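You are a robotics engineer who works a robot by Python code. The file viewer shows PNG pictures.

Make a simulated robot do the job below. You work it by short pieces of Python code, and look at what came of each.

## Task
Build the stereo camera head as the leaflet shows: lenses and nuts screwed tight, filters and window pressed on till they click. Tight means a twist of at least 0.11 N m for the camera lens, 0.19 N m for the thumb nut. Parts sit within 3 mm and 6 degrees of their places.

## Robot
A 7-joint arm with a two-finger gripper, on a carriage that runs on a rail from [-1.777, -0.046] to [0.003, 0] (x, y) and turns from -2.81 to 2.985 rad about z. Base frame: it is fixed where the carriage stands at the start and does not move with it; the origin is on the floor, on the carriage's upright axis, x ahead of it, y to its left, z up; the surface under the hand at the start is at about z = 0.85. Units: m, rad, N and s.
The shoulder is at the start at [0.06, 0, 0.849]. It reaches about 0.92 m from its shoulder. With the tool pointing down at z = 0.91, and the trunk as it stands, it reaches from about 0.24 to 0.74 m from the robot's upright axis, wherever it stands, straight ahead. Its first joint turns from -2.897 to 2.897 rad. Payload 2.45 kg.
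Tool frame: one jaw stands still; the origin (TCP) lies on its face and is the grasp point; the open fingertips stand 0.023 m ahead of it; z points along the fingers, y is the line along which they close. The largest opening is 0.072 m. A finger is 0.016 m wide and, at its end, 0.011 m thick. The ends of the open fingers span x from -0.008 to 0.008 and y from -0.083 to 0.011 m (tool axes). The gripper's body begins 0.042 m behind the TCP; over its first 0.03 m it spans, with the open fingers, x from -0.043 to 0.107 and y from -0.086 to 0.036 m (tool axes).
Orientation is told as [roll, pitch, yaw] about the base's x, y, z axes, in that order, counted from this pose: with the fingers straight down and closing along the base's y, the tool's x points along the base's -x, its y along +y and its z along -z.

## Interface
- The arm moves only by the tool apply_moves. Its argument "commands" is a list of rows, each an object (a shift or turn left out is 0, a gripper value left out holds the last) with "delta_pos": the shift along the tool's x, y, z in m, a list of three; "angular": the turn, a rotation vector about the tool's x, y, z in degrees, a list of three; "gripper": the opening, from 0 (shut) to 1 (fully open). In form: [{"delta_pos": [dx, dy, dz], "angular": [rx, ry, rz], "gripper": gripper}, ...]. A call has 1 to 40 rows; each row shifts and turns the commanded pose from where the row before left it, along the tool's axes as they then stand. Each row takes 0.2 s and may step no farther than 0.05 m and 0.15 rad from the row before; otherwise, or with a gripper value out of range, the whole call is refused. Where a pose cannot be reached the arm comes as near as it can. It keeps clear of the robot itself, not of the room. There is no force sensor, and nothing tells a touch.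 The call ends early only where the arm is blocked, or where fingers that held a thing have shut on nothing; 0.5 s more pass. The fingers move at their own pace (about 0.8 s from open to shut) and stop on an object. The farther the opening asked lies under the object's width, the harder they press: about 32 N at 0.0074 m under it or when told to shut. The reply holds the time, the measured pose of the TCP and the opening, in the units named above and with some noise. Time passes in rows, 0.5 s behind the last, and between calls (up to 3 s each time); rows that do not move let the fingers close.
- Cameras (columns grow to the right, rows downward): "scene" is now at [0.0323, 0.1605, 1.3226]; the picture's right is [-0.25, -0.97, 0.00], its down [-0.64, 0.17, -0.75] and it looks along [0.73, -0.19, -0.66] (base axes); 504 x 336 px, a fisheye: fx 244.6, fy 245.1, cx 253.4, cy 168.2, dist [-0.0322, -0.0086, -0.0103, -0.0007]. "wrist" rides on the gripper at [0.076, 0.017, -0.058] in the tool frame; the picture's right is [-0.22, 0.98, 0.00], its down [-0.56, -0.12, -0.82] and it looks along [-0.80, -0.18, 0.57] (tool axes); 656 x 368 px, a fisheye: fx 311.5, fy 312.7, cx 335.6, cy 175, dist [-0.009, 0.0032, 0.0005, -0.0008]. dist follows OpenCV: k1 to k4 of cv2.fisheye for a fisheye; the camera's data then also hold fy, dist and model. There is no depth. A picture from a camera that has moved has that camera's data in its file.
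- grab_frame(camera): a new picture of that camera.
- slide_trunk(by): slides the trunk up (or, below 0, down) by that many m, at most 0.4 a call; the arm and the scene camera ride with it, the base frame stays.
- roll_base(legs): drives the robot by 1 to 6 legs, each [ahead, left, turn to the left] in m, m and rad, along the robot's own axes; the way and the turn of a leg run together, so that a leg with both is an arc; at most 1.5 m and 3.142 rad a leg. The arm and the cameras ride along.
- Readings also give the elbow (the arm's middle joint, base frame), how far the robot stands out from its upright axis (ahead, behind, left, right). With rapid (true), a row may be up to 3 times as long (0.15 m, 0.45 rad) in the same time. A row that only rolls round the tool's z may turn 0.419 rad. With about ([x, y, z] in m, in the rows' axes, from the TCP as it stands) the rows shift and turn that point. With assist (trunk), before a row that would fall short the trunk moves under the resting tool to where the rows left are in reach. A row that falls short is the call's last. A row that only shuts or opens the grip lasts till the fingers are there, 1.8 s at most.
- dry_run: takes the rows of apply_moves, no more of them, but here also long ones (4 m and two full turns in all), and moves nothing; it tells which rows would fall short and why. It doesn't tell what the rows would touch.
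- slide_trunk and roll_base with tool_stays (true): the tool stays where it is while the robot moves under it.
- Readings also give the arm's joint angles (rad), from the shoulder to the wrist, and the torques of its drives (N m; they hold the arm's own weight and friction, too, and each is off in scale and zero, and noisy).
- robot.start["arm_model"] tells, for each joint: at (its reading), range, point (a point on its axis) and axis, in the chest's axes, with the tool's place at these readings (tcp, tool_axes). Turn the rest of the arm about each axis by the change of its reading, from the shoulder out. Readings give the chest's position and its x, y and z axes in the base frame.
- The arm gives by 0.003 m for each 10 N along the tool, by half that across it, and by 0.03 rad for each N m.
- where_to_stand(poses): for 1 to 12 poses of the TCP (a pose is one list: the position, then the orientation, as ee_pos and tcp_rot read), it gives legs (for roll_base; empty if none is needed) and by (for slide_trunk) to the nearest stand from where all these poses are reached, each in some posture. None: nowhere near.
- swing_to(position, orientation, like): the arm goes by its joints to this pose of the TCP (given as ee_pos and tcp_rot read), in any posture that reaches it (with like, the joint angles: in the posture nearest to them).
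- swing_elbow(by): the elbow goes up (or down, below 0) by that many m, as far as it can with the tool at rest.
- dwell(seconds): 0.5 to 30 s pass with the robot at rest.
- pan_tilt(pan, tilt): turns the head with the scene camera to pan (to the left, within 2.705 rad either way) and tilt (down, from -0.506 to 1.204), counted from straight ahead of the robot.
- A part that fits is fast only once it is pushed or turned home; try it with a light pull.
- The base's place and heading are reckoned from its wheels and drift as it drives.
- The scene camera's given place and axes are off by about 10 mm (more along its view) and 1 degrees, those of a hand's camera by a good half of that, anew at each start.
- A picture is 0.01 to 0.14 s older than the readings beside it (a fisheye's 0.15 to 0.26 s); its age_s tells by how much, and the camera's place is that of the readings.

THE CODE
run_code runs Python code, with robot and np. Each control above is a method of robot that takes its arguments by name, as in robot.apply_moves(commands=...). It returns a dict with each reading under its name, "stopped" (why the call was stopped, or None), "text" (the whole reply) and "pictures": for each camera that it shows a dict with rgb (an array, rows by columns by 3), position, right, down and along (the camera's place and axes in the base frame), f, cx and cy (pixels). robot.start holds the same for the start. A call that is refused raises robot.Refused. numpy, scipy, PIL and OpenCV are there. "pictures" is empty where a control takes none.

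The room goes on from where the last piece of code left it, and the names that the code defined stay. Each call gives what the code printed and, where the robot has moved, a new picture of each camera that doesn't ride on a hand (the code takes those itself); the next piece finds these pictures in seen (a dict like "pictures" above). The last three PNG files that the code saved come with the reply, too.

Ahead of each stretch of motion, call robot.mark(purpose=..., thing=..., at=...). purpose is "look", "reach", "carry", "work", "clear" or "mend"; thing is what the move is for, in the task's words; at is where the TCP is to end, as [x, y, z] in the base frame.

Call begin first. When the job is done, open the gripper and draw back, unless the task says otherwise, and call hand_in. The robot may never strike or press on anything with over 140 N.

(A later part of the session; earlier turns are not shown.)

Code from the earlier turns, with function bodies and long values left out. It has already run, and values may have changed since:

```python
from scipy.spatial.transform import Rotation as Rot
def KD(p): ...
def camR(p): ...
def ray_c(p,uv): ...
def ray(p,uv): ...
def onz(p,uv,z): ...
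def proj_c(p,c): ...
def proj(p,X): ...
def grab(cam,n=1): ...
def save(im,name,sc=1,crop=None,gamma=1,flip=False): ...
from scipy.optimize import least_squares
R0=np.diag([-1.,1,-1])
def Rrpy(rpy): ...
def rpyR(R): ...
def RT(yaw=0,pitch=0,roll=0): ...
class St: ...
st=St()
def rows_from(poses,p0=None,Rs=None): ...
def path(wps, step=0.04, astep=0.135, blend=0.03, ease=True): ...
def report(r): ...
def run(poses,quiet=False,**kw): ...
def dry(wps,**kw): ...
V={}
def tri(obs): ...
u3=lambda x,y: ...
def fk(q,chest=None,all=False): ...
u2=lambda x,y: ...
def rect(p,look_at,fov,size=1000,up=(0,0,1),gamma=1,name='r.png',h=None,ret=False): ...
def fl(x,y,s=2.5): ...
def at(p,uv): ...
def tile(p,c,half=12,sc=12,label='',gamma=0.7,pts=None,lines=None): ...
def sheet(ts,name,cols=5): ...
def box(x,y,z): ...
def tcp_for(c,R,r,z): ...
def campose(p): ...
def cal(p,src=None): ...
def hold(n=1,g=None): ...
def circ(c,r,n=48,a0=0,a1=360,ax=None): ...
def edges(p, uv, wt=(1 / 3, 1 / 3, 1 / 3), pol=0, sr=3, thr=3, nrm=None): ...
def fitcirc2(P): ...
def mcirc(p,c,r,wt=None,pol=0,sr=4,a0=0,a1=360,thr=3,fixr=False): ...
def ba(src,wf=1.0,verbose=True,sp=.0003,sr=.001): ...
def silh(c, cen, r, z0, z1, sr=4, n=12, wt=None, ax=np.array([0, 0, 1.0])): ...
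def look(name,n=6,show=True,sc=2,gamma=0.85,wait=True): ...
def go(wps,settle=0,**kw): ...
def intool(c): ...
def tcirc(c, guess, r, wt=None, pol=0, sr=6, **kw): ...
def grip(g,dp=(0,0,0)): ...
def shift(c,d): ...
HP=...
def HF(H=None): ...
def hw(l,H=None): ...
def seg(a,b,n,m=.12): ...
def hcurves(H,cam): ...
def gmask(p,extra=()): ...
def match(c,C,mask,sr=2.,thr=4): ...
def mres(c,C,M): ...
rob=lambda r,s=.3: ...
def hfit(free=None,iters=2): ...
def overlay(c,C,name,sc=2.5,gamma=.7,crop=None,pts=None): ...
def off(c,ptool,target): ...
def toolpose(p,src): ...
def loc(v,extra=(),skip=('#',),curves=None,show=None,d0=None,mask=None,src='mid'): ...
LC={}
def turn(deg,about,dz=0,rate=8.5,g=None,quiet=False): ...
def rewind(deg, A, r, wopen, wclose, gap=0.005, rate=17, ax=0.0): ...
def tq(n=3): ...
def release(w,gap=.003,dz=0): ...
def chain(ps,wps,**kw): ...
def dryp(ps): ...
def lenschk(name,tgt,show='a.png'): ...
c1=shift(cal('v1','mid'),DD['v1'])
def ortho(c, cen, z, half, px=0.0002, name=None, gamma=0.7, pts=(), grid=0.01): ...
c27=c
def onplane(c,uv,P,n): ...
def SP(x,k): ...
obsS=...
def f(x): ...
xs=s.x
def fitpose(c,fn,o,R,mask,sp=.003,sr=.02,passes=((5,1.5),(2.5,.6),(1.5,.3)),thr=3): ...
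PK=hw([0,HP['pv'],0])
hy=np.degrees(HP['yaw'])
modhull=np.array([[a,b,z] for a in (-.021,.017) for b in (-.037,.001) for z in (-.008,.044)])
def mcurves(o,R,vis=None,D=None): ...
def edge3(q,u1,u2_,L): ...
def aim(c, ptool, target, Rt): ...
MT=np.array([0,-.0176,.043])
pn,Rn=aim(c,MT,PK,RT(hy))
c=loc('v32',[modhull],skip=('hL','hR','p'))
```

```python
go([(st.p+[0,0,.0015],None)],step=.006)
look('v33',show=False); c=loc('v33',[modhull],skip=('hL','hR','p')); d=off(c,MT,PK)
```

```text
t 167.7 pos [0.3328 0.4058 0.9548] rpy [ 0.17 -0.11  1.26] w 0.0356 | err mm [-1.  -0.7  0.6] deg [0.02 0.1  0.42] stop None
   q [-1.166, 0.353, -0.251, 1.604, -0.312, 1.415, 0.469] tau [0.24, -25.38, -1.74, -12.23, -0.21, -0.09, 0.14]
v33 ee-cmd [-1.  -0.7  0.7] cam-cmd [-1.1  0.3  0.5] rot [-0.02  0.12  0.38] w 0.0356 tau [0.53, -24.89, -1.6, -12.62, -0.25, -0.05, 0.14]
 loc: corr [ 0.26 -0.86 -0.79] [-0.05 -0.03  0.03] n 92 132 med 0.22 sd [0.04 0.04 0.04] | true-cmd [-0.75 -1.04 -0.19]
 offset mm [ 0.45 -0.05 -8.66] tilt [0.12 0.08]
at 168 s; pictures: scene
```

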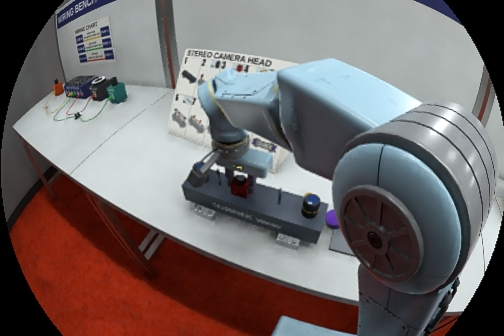

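```python
robot.mark(purpose='work',thing='red projector module',at=list(st.p+[0,0,-.003]))
p0=st.p+[-.0003,.0001,.00866]
go([(p0+[0,0,.005],None)],step=.008)
go([(p0+[0,0,-.0195],None)],step=.005)
look('v34',show=False); c=loc('v34',[modhull],skip=('hL','hR','p')); d=off(c,MT,PK)
sheet([tile(V['v34'],(295,125),85,7,gamma=.5)],'a.png')
```

```text
t 169.3 pos [0.3323 0.4054 0.9668] rpy [ 0.17 -0.23  1.26] w 0.0356 | err mm [-1.2 -1.2 -1. ] deg [ 0.02 -0.02  0.42] stop None
   q [-1.164, 0.34, -0.251, 1.58, -0.333, 1.456, 0.457] tau [0.36, -24.25, -0.71, -12.12, 0.03, 0.14, 0.09]
t 170.8 pos [0.3326 0.4052 0.9512] rpy [ 0.17 -0.23  1.26] w 0.0356 | err mm [-0.9 -1.4  7.9] deg [ 0.02 -0.02  0.42] stop None
   q [-1.162, 0.354, -0.248, 1.611, -0.309, 1.4, 0.476] tau [0.12, -10.81, -0.06, -3.58, -0.1, 0.11, 0.11]
v34 ee-cmd [-0.9 -1.4  7.9] cam-cmd [-1.4 -0.8  8.4] rot [-0.04 -0.03  0.37] w 0.0356 tau [0.33, -12.13, -0.57, -4.03, -0.12, 0.18, 0.11]
 loc: corr [ 0.46 -0.22 -0.51] [-0.03 -0.05 -0.01] n 104 134 med 0.15 sd [0.04 0.04 0.04] | true-cmd [-0.66 -1.29  7.61]
 offset mm [  0.35  -0.21 -11.69] tilt [0.28 0.08]
at 171 s; pictures: scene, a.png
```

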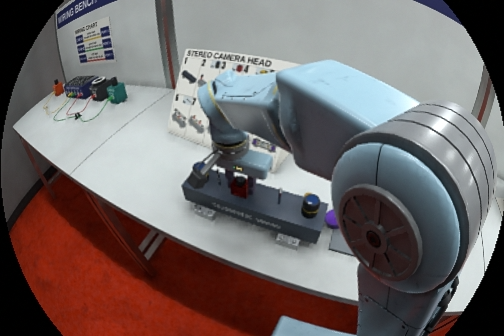

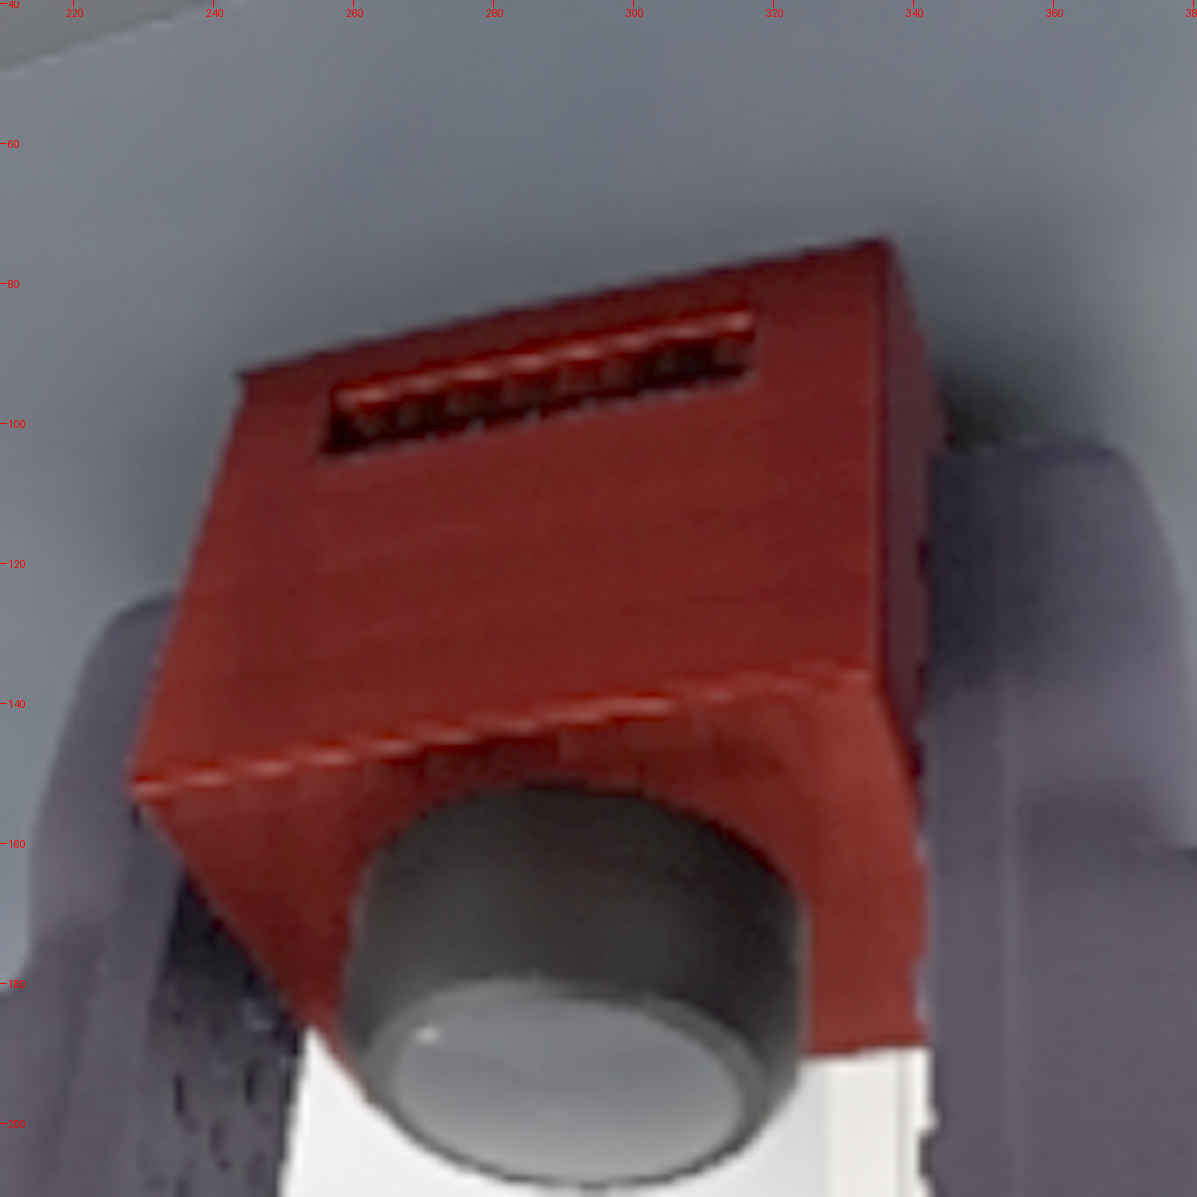

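```python
Rs=Rot.from_euler('xyz',xs[3:6]).as_matrix(); Rg=Rs@R0
def sg(gap,w0): return xs[:3]+Rs@np.array([.009,.011+gap,w0+.023])
print(sg(0,.007),np.degrees(rpyR(Rg)))
ps=[(st.p+[0,0,.004],st.R,None),(st.p+[0,0,.007],st.R,None),(st.p+[0,0,.007]+st.R[:,1]*.002,st.R,.046/.072),(st.p+[0,0,.008]+st.R[:,1]*.004,st.R,None)]; p1=ps[-1][0]
ps=chain(ps,[(p1+[0,0,.07],None),((.43,.08,1.02),RT(-85),.036/.072),(sg(.004,.095),Rg),(sg(.004,.04),Rg)],step=.047,blend=.03,astep=.145)
dryp(ps)
```

```text
[ 0.4735 -0.2144  0.8749] [ -30.125     0.5734 -170.6896]
30 every row is in reach
at 171 s; pictures: scene
```

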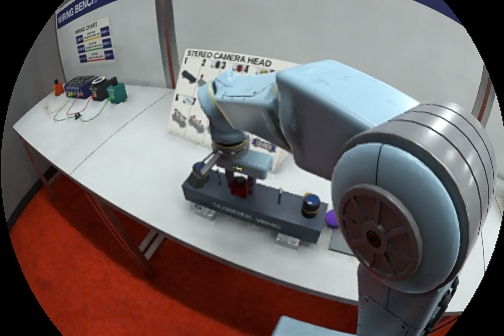

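```python
robot.mark(purpose='clear',thing='red projector module',at=list(p1+[0,0,.07])); run(ps[:4])
robot.mark(purpose='reach',thing='yellow slide',at=list(sg(0,.007))); run(ps[4:])
c=look('v35',gamma=.9)
SD=dict(Lh=.0179,Wh=.011,Hh=.0133,Lt=.043,w1=.0033,ch=.0015)
def scurves(o,R,vis=None,D=None):
    D=D or SD; Lh,W,H,Lt,w1,k=[D[x] for x in ('Lh','Wh','Hh','Lt','w1','ch')]
    C={'bb':seg((0,-W,0),(0,W,0),10),'bt':seg((0,-W,H),(0,W,H),10),'ft':seg((Lh,-W,H),(Lh,W,H),10),'tl':seg((0,-W,H),(Lh,-W,H),8),'tr':seg((0,W,H),(Lh,W,H),8),
       'vl':seg((0,-W,0),(0,-W,H),6),'vr':seg((0,W,0),(0,W,H),6),'br':seg((0,W,0),(Lt-k,W,0),14),'pl':seg((Lh+.014,-W,w1),(Lt-k,-W,w1),6),'pt':seg((Lt,-W+k,w1),(Lt,W-k,w1),10)}
    return {k:o+v@R.T for k,v in C.items() if vis is None or k in vis}
overlay(c,scurves(xs[:3],Rs),'a.png',7,crop=(230,20,390,170),gamma=1)
```

```text
t 172.6 pos [0.332  0.4091 0.9509] rpy [ 0.17 -0.23  1.26] w 0.0465 | err mm [-1.4 -1.5 -0.4] deg [ 0.02 -0.02  0.42] stop None
   q [-1.164, 0.361, -0.244, 1.6, -0.311, 1.405, 0.48] tau [-0.8, -25.02, -0.77, -11.69, -0.11, 0.18, 0.14]
t 178.1 pos [ 0.4767 -0.2365  0.9009] rpy [ -30.25    0.52 -170.4 ] w 0.0362 | err mm [ 0.3 -2.3 -0.6] deg [0.12 0.08 0.29] stop None
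   q [0.066, 0.714, -0.965, 1.543, 0.017, 2.133, 1.084] tau [0.05, -28.97, -6.06, -9.61, 0.12, 0.58, 0.09]
v35 ee-cmd [ 0.4 -2.1 -0.3] cam-cmd [-0.1 -1.6  0.5] rot [0.11 0.05 0.38] w 0.0362 tau [-0.21, -28.77, -6.12, -9.49, 0.18, 0.58, 0.1]
at 179 s; pictures: scene, v35.png, a.png
```

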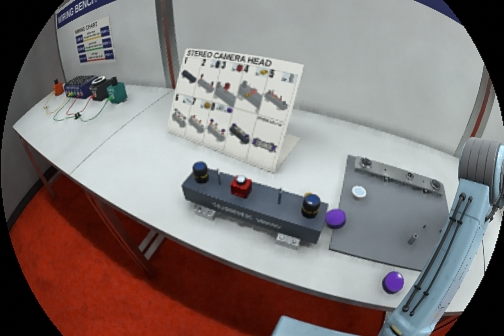

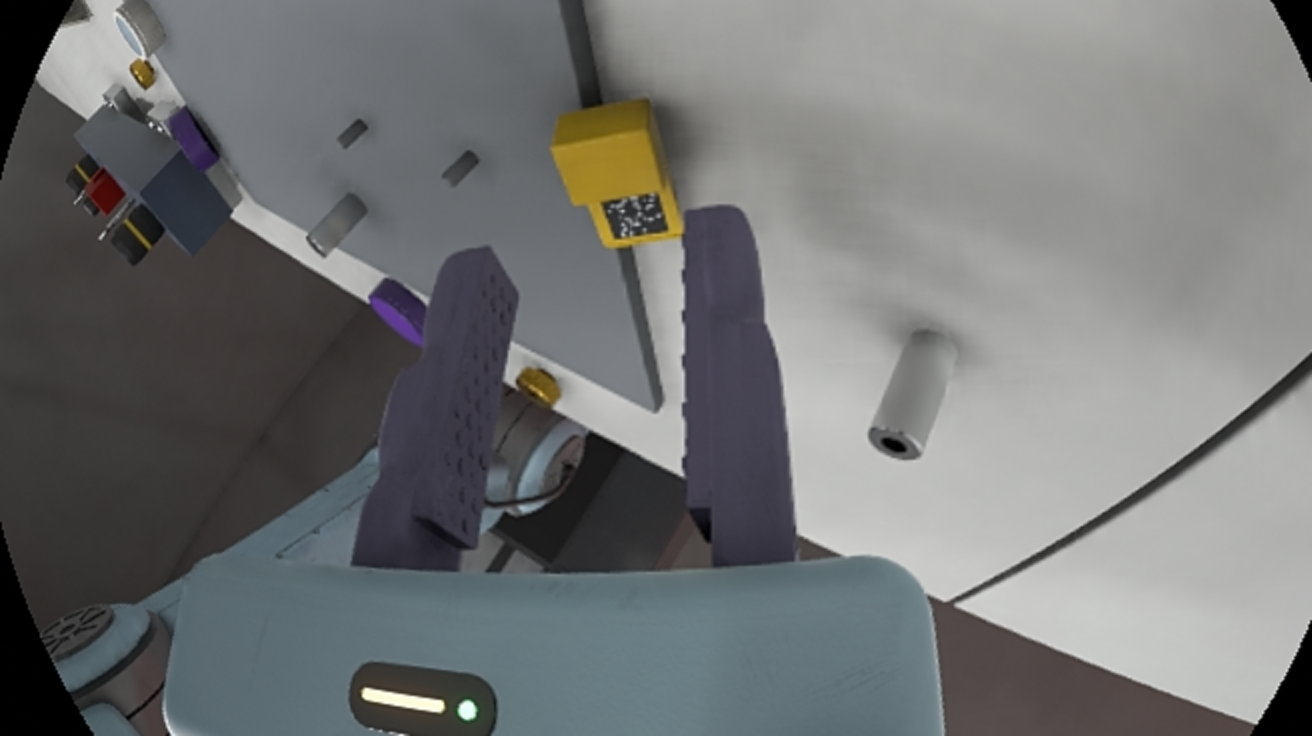

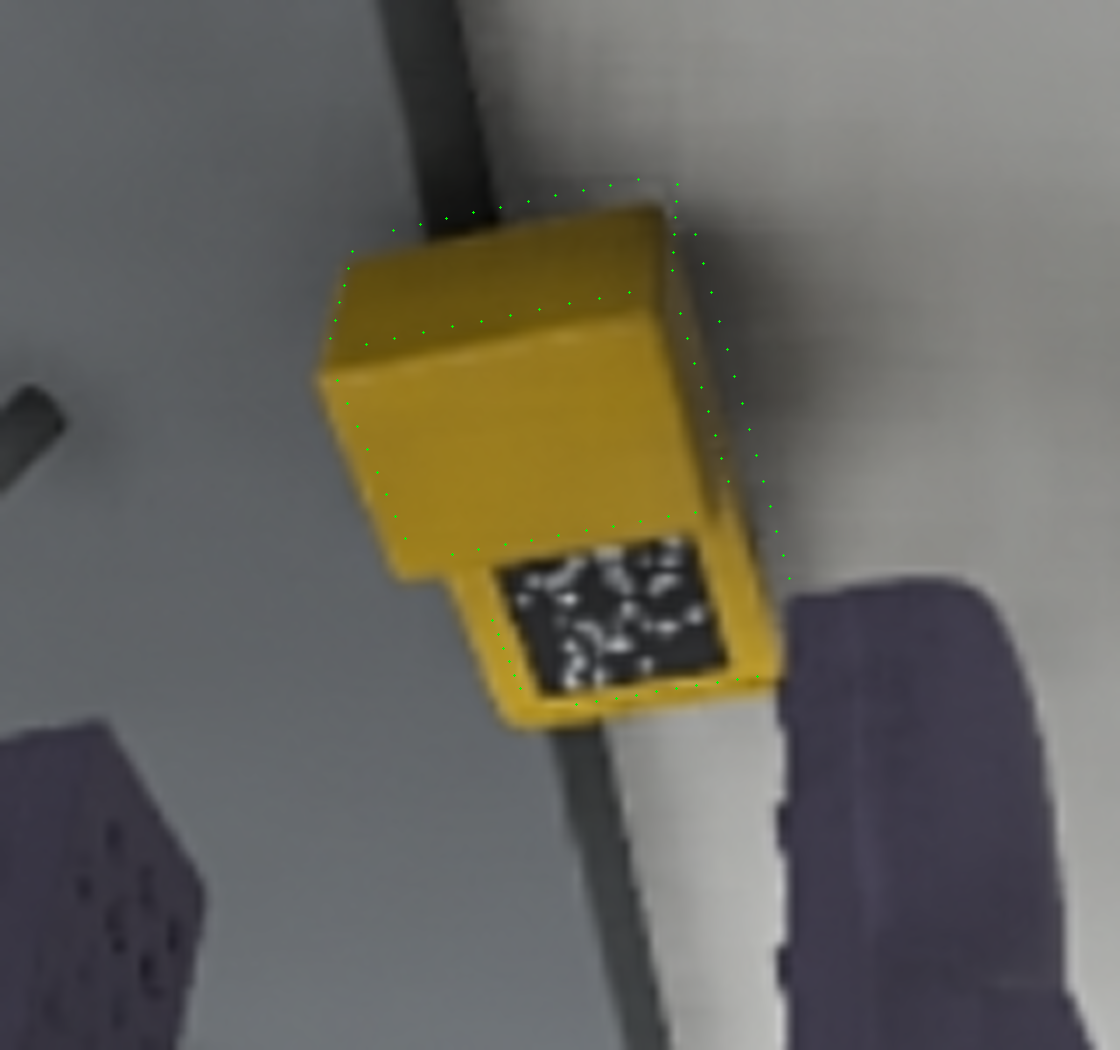

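```python
c35=cal('v35','mid')
o35=[('bb-',(279.4,57.1)),('bb+',(324.3,48.4)),('bt-',(274.7,73.6)),('bt+',(323,64)),('ft-',(286.4,103.1)),('ft+',(331.6,95.1)),('tt-',(302.4,124.3)),('tt+',(342.4,117.6))]
def f(x):
    R=Rot.from_euler('xyz',x[3:6]).as_matrix(); cc5=shift(c35,np.r_[x[12:15],0,0,0])
    return np.concatenate([(proj(cc,x[:3]+R@np.array(SP(x,k)))[0]-uv)*(1 if cc is c27 else .5) for cc,k,uv in obsS]+[proj(cc5,x[:3]+R@np.array(SP(x,k)))[0]-uv for k,uv in o35]+[x[12:15]/.001*.3])
s=least_squares(f,np.r_[xs[:12],0,0,0],x_scale=1e-3); x2=s.x; print(x2[:3],np.degrees(x2[3:6]),x2[6:]*1e3,s.fun[-19:].round(1))
c=shift(c35,np.r_[x2[12:15],0,0,0]); Rs=Rot.from_euler('xyz',x2[3:6]).as_matrix(); xs=x2[:12]
print('in tool',(xs[:3]-c['e'])@c['T'],np.degrees(Rot.from_matrix(c['T'].T@Rs@R0).as_rotvec()),'low edge z',(xs[:3]+Rs@[0,xs[7],0])[2],(xs[:3]+Rs@[.043,xs[7],0])[2])
print('sp2',tri([(c,u2(894,444)),(c27,(505.9,151.2)),(c1,(144.7,117.7))]))
```

```text
[ 0.4784 -0.1884  0.855 ] [-30.2527  -0.0067 189.0696] [17.709  10.8504 13.291  42.6163 11.2907  3.2242  1.5655 -0.4287 -0.6286] [-0.5  0.  -0.2 -0.3 -0.1 -0.  -0.   0.3  0.5 -0.3  0.2  0.2 -0.2 -0.4  0.2  0.4  0.5 -0.1 -0.2]
in tool [ 0.008  -0.0177  0.0637] [ 0.0048 -0.1586  0.8148] low edge z 0.8494913174154581 0.8494963228134573
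sp2 [ 0.4316 -0.2771  0.8791]
at 179 s; pictures: none, as the robot has not moved
```

```python
SD.update(Lh=.0178,Wh=.0109,Hh=.0133,Lt=.0427,w1=.0032)
pn,Rn=aim(c,[.009,-.0132,.0325],xs[:3],Rs@R0)
go([(pn,Rn)],step=.015)
look('v36',show=False); q=intool(V['v36'])
o,R=fitpose(q,scurves,np.array([.009,-.0132,.0325]),R0,gmask(q),sr=.004); print(o*1e3)
overlay(q,scurves(o,R),'a.png',6,crop=(210,60,400,220),gamma=.8)
```

```text
t 179.7 pos [ 0.4744 -0.2161  0.8768] rpy [ -30.08   -0.06 -170.74] w 0.0362 | err mm [ 2.2 -1.1 -0.1] deg [-0.06  0.07  0.57] stop None
   q [-0.012, 0.74, -1.021, 1.639, 0.099, 2.058, 1.091] tau [-0.81, -26.97, -6.72, -9.33, 0.27, 0.5, 0.12]
v36 ee-cmd [ 2.3 -1.4 -0.2] cam-cmd [2.1 1.1 0.5] rot [-0.05  0.14  0.55] w 0.0362 tau [0.03, -28.05, -6.26, -9.14, 0.23, 0.52, 0.07]
 fit: d [-0.87  0.29 -0.26] [ 0.14 -0.09  0.5 ] n 38 65 med 0.29 sd [0.19 0.08 0.2 ] [0.2  0.14 0.14]
[  8.1287 -12.915   32.2361]
at 180 s; pictures: scene, a.png
```

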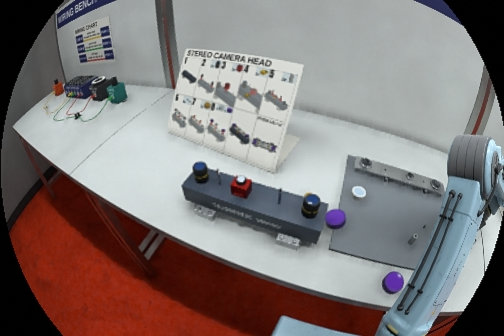

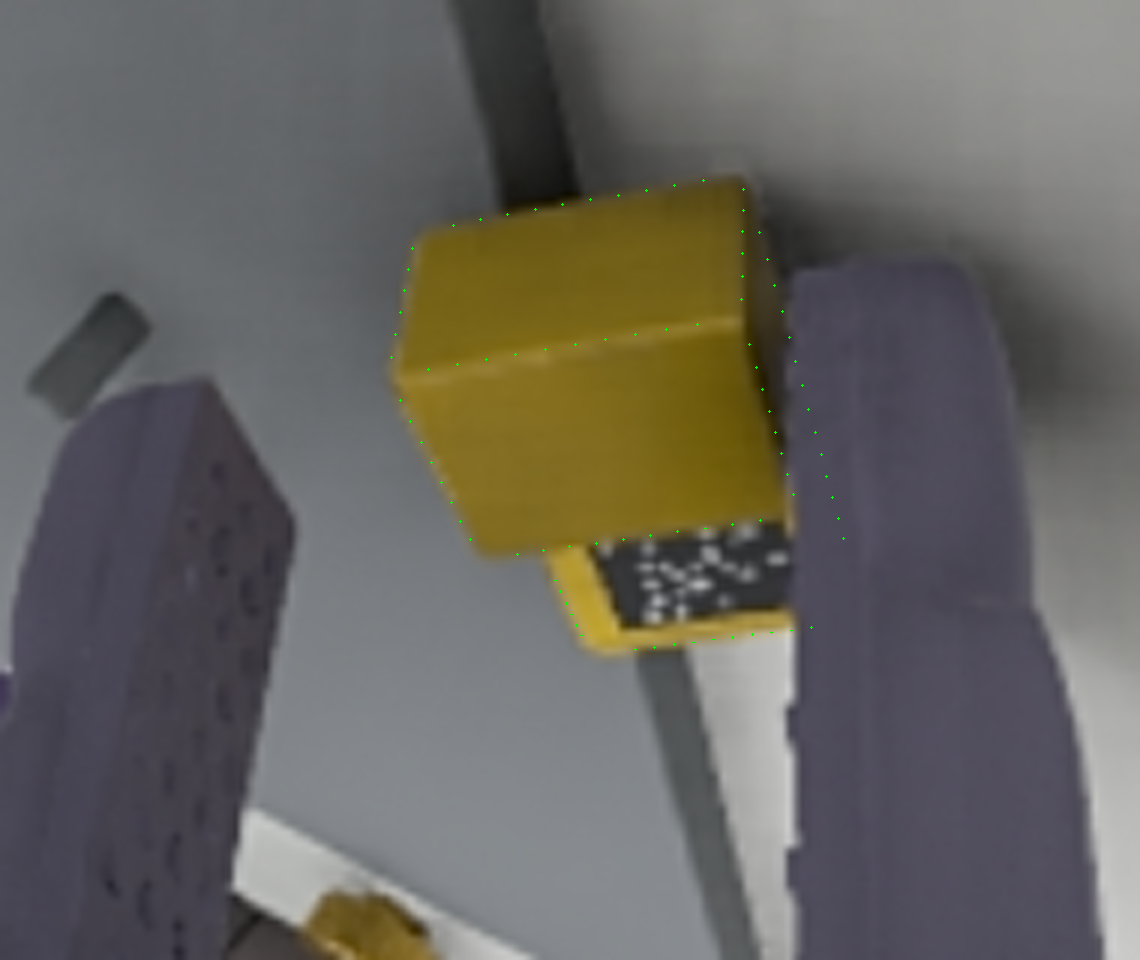

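```python
oH,RH=HF()
SL=(onplane(LC['v34'],[(256.7,95.5),(317.3,83.2),(254.8,105.5),(316.5,93.3),(256.3,97.8),(317,86),(227.3,152.3),(335.2,134.3)],hw([-.015,0,0]),RH[:,0])-PK)@RH; print(SL*1e3)
grip(0.0,(-.0008,-.002,.0025))
ST=np.array([.009,-.0107,.0298])
R1=RT(hy)
pre=hw([-.015-.0427-.008,HP['pv'],.0045])-R1@ST
wps=[(st.p-st.R[:,2]*.06,None),((.42,-.12,1.0),RT(-130)),((.29,.30,1.025),RT(-10)),(pre+[0,0,.05],R1),(pre+[0,0,.003],R1)]
dry(wps,astep=.145,step=.047)
look('v37',show=False); q=intool(V['v37'])
o,R=fitpose(q,scurves,ST,R0,gmask(q),sr=.004); print(o*1e3)
overlay(q,scurves(o,R),'a.png',6,crop=(210,60,400,220),gamma=.8)
```

```text
[[-15.     -12.1975   3.5315]
 [-15.      11.2008   3.5847]
 [-15.     -11.8496   9.162 ]
 [-15.      11.1856   9.1663]
 [-15.     -12.0963   4.8699]
 [-15.      11.1685   5.1693]
 [-15.     -18.0514  29.5898]
 [-15.      17.7891  29.4084]]
t 181.1 pos [ 0.4734 -0.2136  0.8759] rpy [ -30.19   -0.06 -170.74] w 0.0207 | err mm [ 2.4 -1.4  0.2] deg [0.05 0.09 0.57] stop None
   q [-0.017, 0.738, -1.023, 1.648, 0.105, 2.053, 1.093] tau [0.37, -26.45, -6.04, -8.54, 0.0, 0.39, 0.05]
27 every row is in reach
v37 ee-cmd [ 2.4 -1.5  0.2] cam-cmd [ 1.1 -0.4  0.4] rot [0.14 0.03 0.5 ] w 0.0207 tau [0.55, -26.54, -6.02, -8.48, 0.03, 0.26, 0.1]
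 fit: d [ 0.04 -0.07  0.02] [-0.02 -0.06  0.28] n 23 39 med 0.36 sd [0.27 0.18 0.3 ] [0.22 0.17 0.2 ]
[  9.0383 -10.768   29.8227]
at 182 s; pictures: scene, a.png
```

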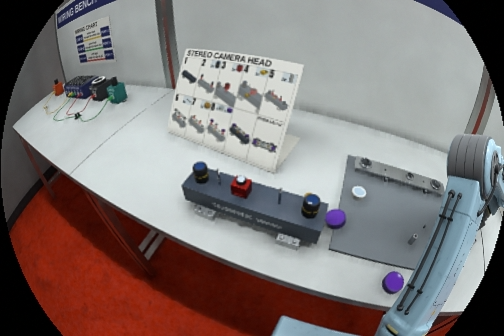

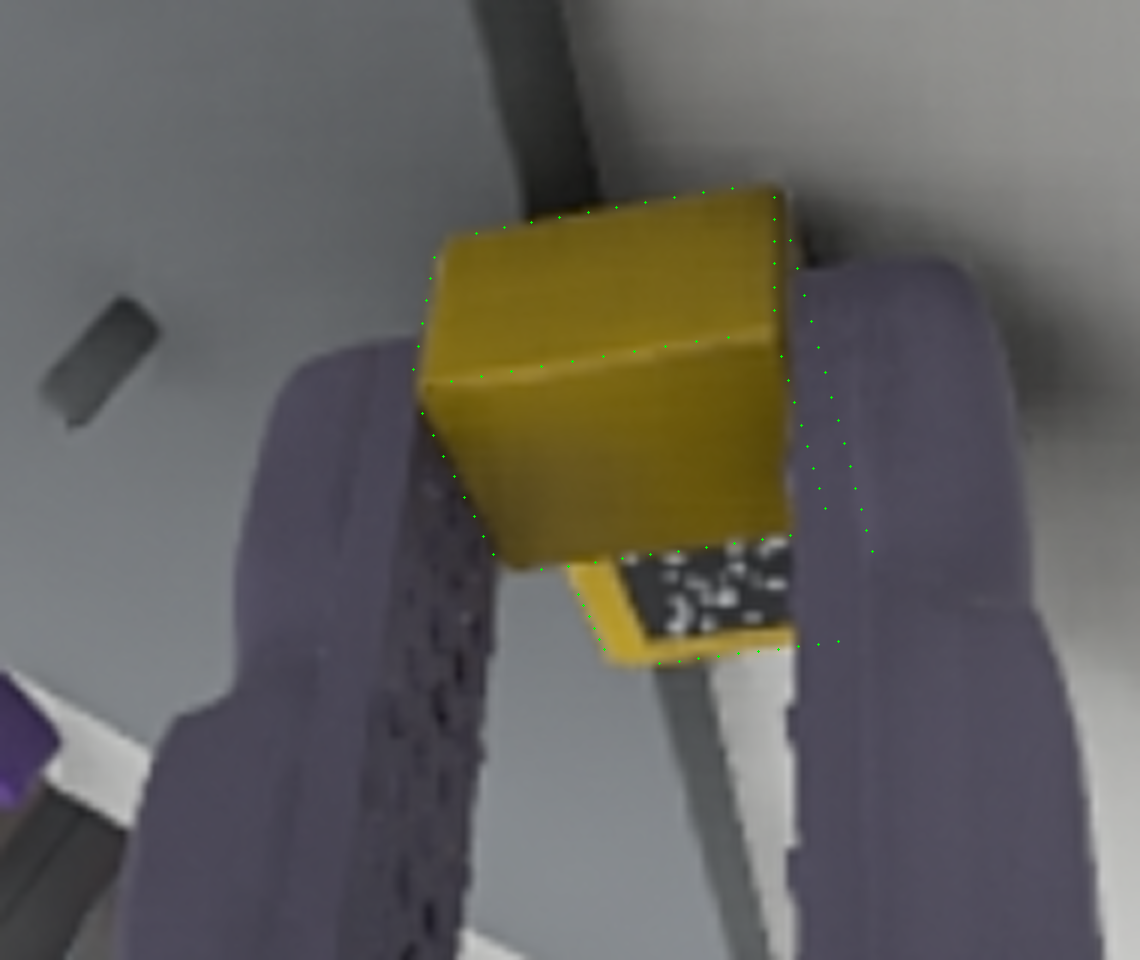

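```python
robot.mark(purpose='carry',thing='yellow slide',at=list(pre+RH[:,0]*.033))
wps[-1]=(pre+[0,0,.001],R1)
go(wps,astep=.145,step=.047,blend=.025)
look('v38',show=False)
slhull=np.array([[a,b,z] for a in (-.085,.011) for b in (-.031,.009) for z in (-.008,.036)])
c=loc('v38',[slhull],skip=('hL','hR','p'),show='b.png'); q=intool(c)
o,R=fitpose(q,scurves,ST,R0,gmask(q),sr=.004); print(o*1e3)
overlay(q,scurves(o,R),'a.png',6,crop=(210,60,420,260),gamma=.6)
tip=ST+[-.0427,0,-.0017]; slot=hw([-.015,HP['pv']-.00015,.00636]); d=off(c,tip,slot); print(np.degrees(rpyR(c['T'])))
```

```text
t 187.4 pos [0.2744 0.3932 0.9553] rpy [0.   0.29 1.43] w 0.0207 | err mm [-1.7 -4.2  0.4] deg [-0.01  0.29  0.13] stop None
   q [-1.477, 0.278, -0.51, 1.744, -0.237, 1.374, 0.508] tau [0.63, -19.6, -1.6, -11.21, 0.05, 0.08, 0.06]
v38 ee-cmd [-1.4 -4.5  0.6] cam-cmd [-1.6 -3.  -0.9] rot [-0.05  0.31  0.16] w 0.0207 tau [0.08, -20.91, -1.74, -11.42, -0.07, 0.21, 0.14]
 loc: corr [ 0.47  0.16 -1.22] [-0.03  0.01 -0.02] n 98 121 med 0.13 sd [0.06 0.07 0.06] | true-cmd [-1.05 -3.54 -1.4 ]
 fit: d [ 0.45  0.05 -0.46] [-0.04  0.09  0.22] n 24 40 med 0.29 sd [0.3  0.19 0.34] [0.22 0.18 0.21]
[  9.452  -10.6519  29.3447]
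 offset mm [-9.18 -3.53 -0.74] tilt [-0.33 -0.08]
[-0.0704  0.3305  1.4442]
at 188 s; pictures: scene, b.png, a.png
```

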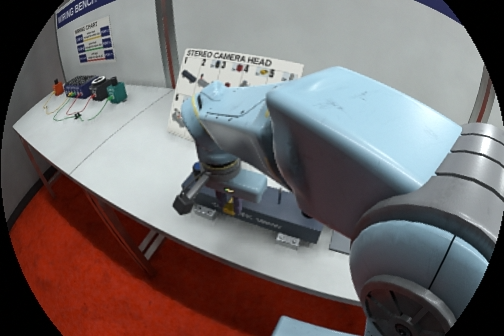

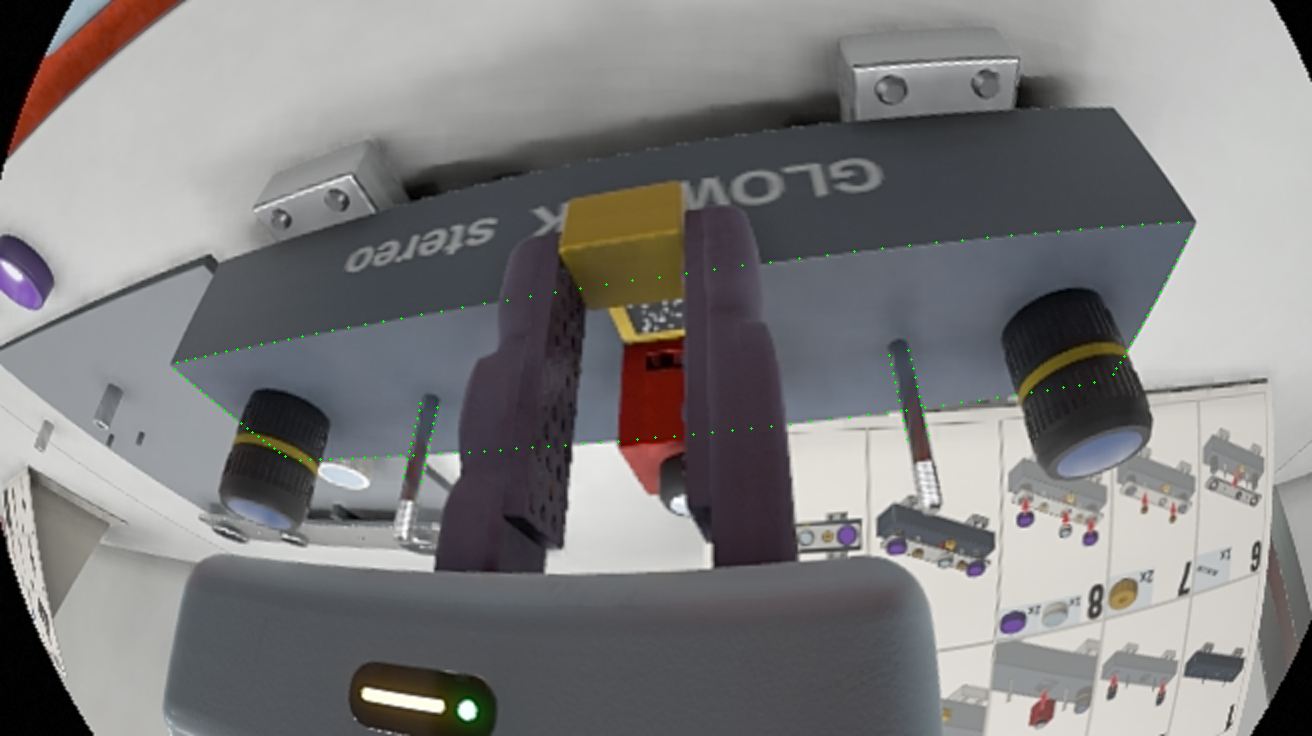

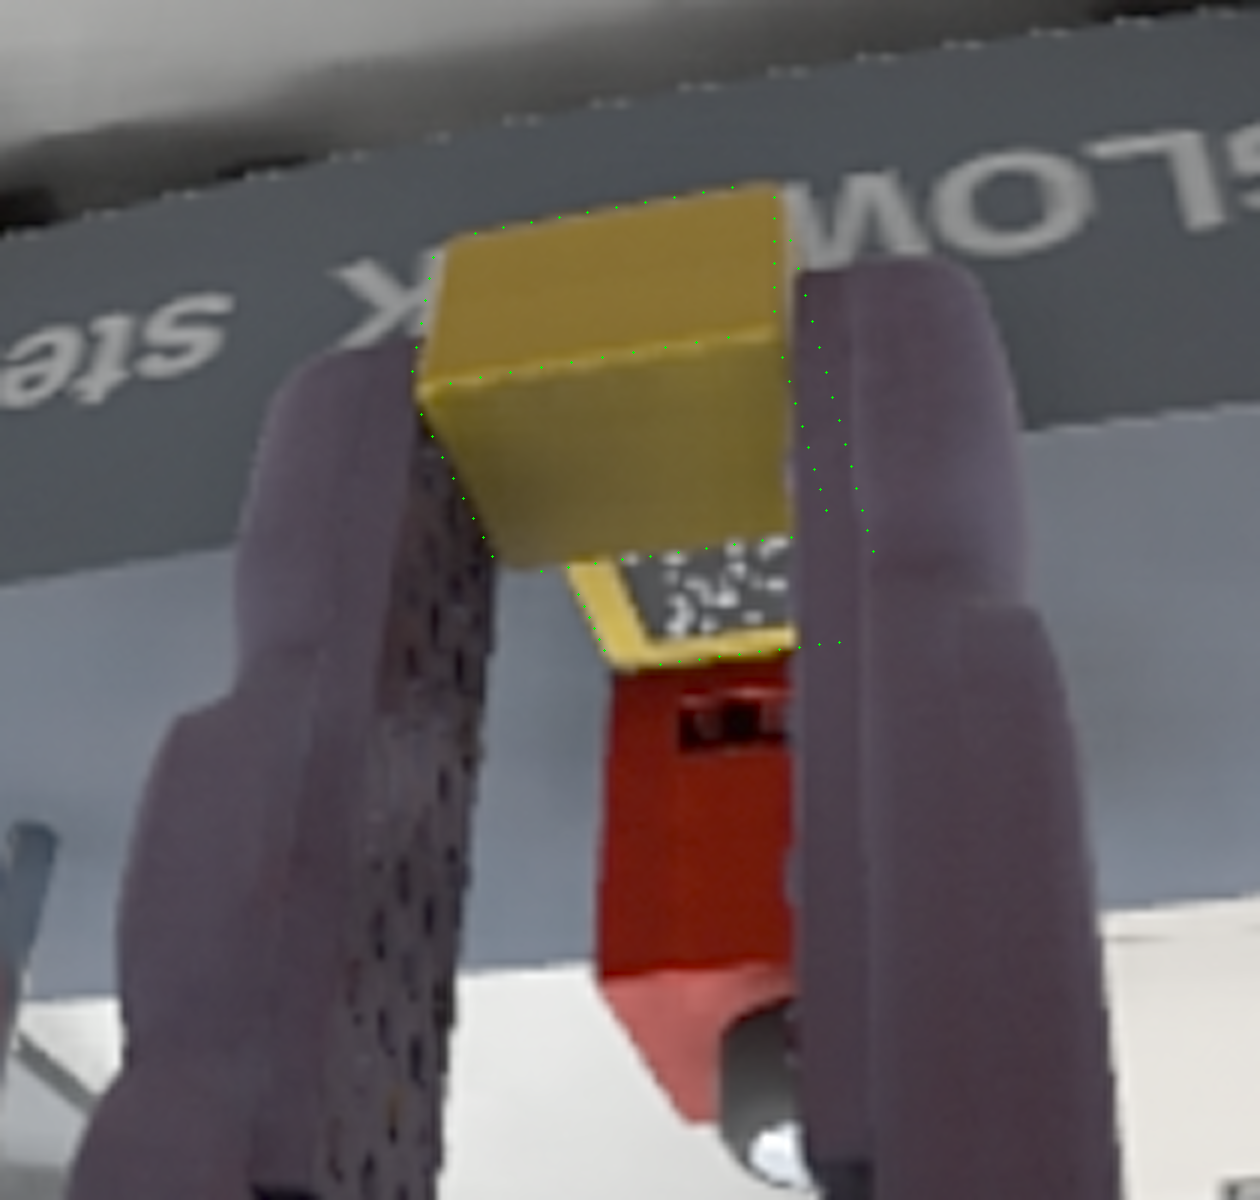

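```python
ST=np.array([.0092,-.0106,.0296]); tip=ST+[-.0427,0,-.0017]
pn,Rn=aim(c,tip,slot-RH[:,0]*.0015,RT(hy))
go([(pn,Rn)],step=.006)
look('v39',show=False); c=loc('v39',[slhull],skip=('hL','hR','p')); d=off(c,tip,slot); print(np.degrees(rpyR(c['T'])))
mouth=[hw(seg((-.015,HP['pv']+a,b),(-.015,HP['pv']+a2,b2),8,0)) for a,b,a2,b2 in [(-.012,.00355,.012,.00355),(-.012,.00917,.012,.00917),(-.012,.00355,-.012,.00917),(-.018,.0295,.018,.0295)]]
overlay(c,mouth,'a.png',12,crop=(285,130,365,230),gamma=.6)
```

```text
t 189.0 pos [0.2827 0.3981 0.9573] rpy [ 0.23 -0.23  1.43] w 0.0207 | err mm [-1.1 -2.7  2. ] deg [0.16 0.1  0.27] stop None
   q [-1.463, 0.293, -0.51, 1.716, -0.237, 1.381, 0.492] tau [0.22, -20.45, -1.82, -11.89, 0.02, 0.23, 0.1]
v39 ee-cmd [-1.  -2.7  1.9] cam-cmd [-1.2 -2.5 -0.3] rot [0.08 0.19 0.29] w 0.0207 tau [-0.05, -21.14, -1.86, -11.38, -0.05, 0.11, 0.12]
 loc: corr [ 0.73  0.36 -0.6 ] [-0.02  0.01 -0.02] n 104 132 med 0.16 sd [0.06 0.07 0.06] | true-cmd [-0.38 -2.22  0.2 ]
 offset mm [-0.75  1.43  1.66] tilt [0.13 0.14]
[ 0.1353 -0.1373  1.4294]
at 189 s; pictures: scene, a.png
```

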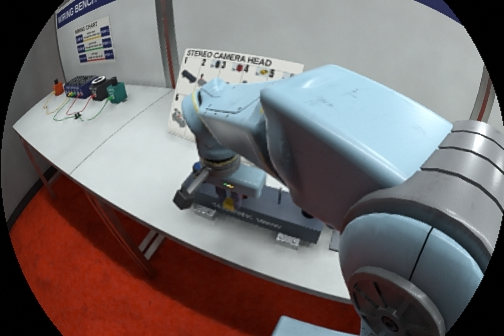

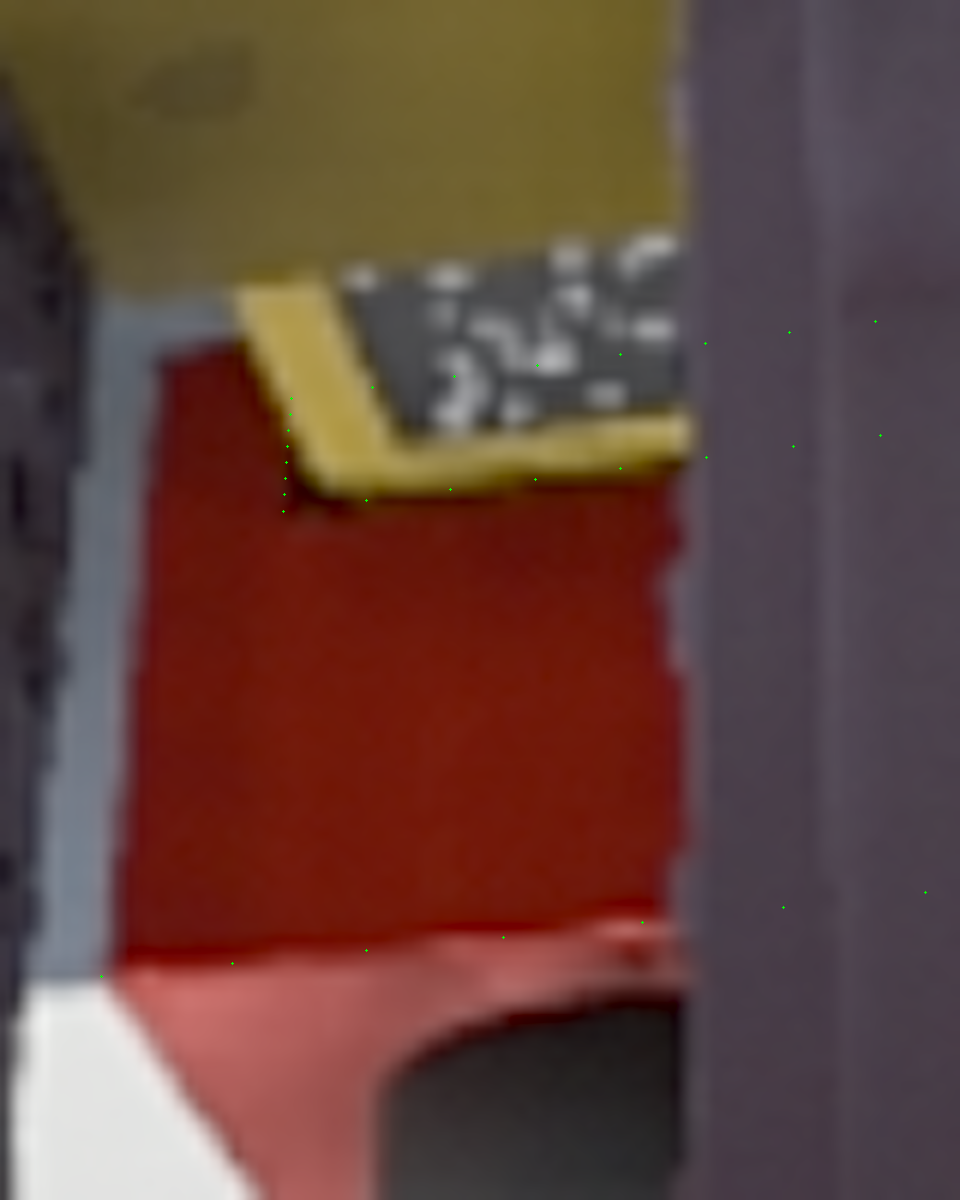

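```python
go([(st.p+[0,-.0008,-.001],None)])
look('v40',show=False); c=loc('v40',[slhull],skip=('hL','hR','p')); d=off(c,tip,slot); print(np.degrees(rpyR(c['T'])))
overlay(c,mouth,'a.png',12,crop=(285,130,365,200),gamma=.6)
```

```text
t 190.1 pos [0.2839 0.3977 0.9539] rpy [ 0.23 -0.23  1.43] w 0.0207 | err mm [ 0.1 -2.3 -0.4] deg [0.16 0.1  0.27] stop None
   q [-1.461, 0.293, -0.51, 1.719, -0.236, 1.375, 0.492] tau [0.34, -21.49, -1.69, -11.13, -0.03, 0.05, 0.09]
v40 ee-cmd [ 0.3 -2.4 -0.3] cam-cmd [-1.2 -2.2  0.8] rot [0.13 0.11 0.29] w 0.0207 tau [-0.43, -21.25, -1.66, -11.98, -0.04, 0.13, 0.1]
 loc: corr [ 0.46 -0.08 -0.21] [-0.06  0.04  0.01] n 103 135 med 0.18 sd [0.06 0.06 0.06] | true-cmd [-0.02 -2.4   0.08]
 offset mm [-0.37  0.48  0.56] tilt [0.17 0.15]
[ 0.1466 -0.1773  1.4631]
at 191 s; pictures: scene, a.png
```

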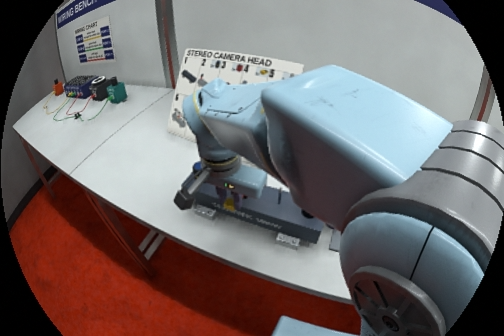

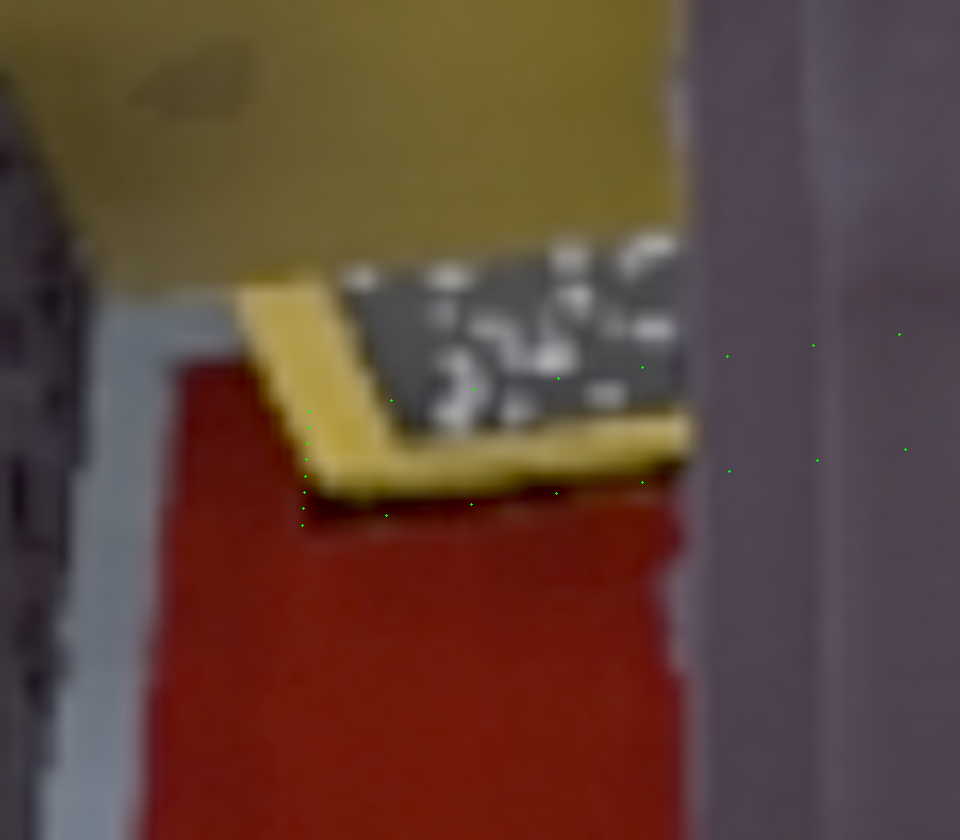

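```python
robot.mark(purpose='work',thing='yellow slide',at=list(st.p+RH[:,0]*.025))
go([(st.p+[.0005,-.0002,-.0002],None),(st.p+[0,-.0002,-.0002]+RH[:,0]*.0045,None)],step=.003,blend=0)
look('v41',show=False); c=loc('v41',[slhull],skip=('hL','hR','p')); d=off(c,tip,slot); print(np.degrees(rpyR(c['T'])))
overlay(c,mouth,'a.png',12,crop=(285,130,365,200),gamma=.6)
```

```text
t 191.5 pos [0.2864 0.3979 0.9549] rpy [ 0.11 -0.06  1.32] w 0.0207 | err mm [-1.9 -2.   0.8] deg [0.04 0.27 0.16] stop None
   q [-1.452, 0.298, -0.51, 1.712, -0.234, 1.381, 0.483] tau [-0.28, -20.67, -1.9, -12.06, -0.08, 0.04, 0.06]
v41 ee-cmd [-1.9 -2.1  0.8] cam-cmd [ 0.2 -0.8  0.9] rot [0.01 0.25 0.26] w 0.0207 tau [-0.33, -21.11, -1.55, -11.78, -0.03, 0.09, 0.03]
 loc: corr [-0.05 -0.33 -0.59] [ 0.02  0.01 -0.02] n 103 136 med 0.21 sd [0.05 0.07 0.06] | true-cmd [-0.93 -1.79  0.24]
 offset mm [3.17 0.93 0.47] tilt [0.07 0.11]
[ 0.1076 -0.0752  1.4015]
at 192 s; pictures: scene, a.png
```

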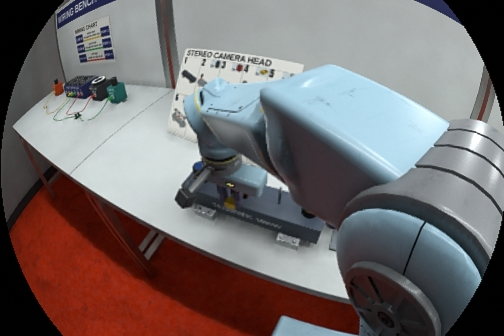

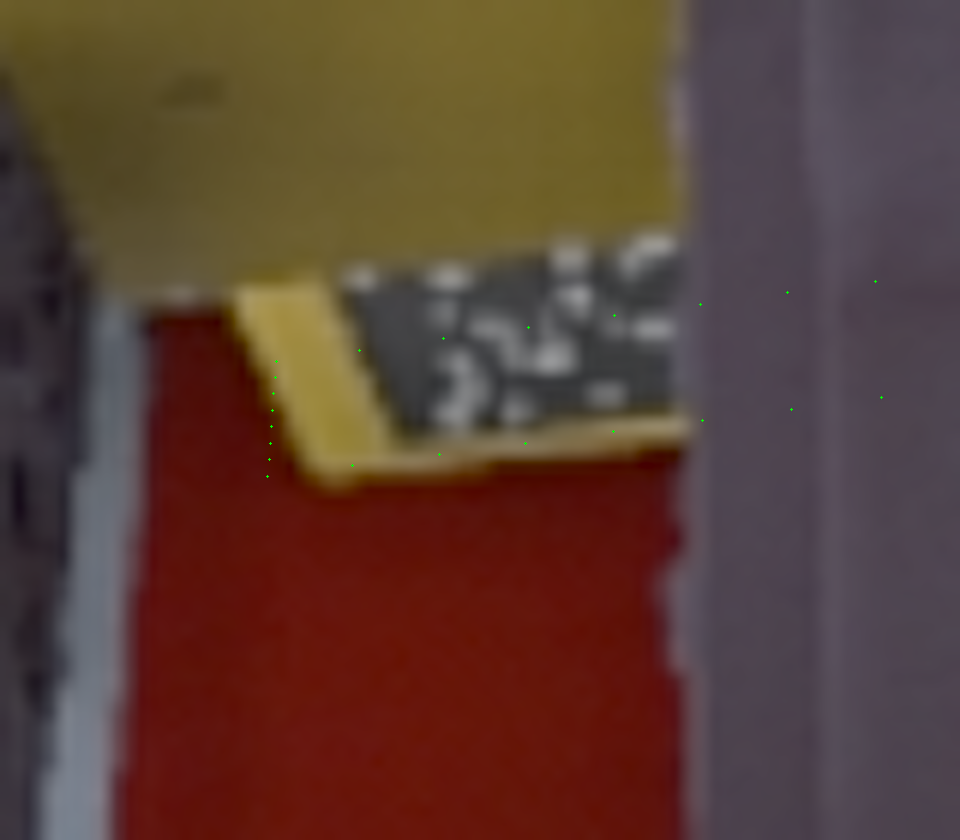

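```python
go([(st.p+[0,-.0003,0]+RH[:,0]*.023,None)],step=.005,blend=0)
look('v42',show=False); c=loc('v42',[slhull],skip=('hL','hR','p')); d=off(c,tip,slot); print(np.degrees(rpyR(c['T'])))
q=intool(c); o,R=fitpose(q,lambda o,R:scurves(o,R,('bb','bt','ft','tl','vl','vr')),ST,R0,gmask(q),sr=.004)
overlay(q,scurves(ST,R0),'a.png',6,crop=(210,60,420,260),gamma=.6)
```

```text
t 193.8 pos [0.3098 0.3978 0.9551] rpy [0.   0.06 1.55] w 0.0207 | err mm [-1.5 -2.3  1. ] deg [-0.08  0.39  0.39] stop None
   q [-1.398, 0.332, -0.51, 1.667, -0.225, 1.405, 0.421] tau [-0.24, -20.83, -2.32, -12.58, -0.23, -0.43, 0.11]
v42 ee-cmd [-1.5 -2.3  1. ] cam-cmd [-1.5 -0.8  0. ] rot [0.01 0.31 0.34] w 0.0207 tau [0.56, -21.86, -2.81, -12.79, -0.15, -0.42, 0.08]
 loc: corr [ 0.07 -0.02 -0.13] [-0.02 -0.   -0.08] n 117 142 med 0.15 sd [0.04 0.05 0.05] | true-cmd [-1.43 -1.58  0.41]
 offset mm [25.64  1.36  0.61] tilt [0.02 0.06]
[ 0.0638 -0.0217  1.4269]
 fit: d [ 0.42  0.42 -0.48] [-0.03  0.03  0.07] n 12 25 med 0.4 sd [0.31 0.18 0.35] [0.22 0.23 0.22]
at 194 s; pictures: scene, a.png
```

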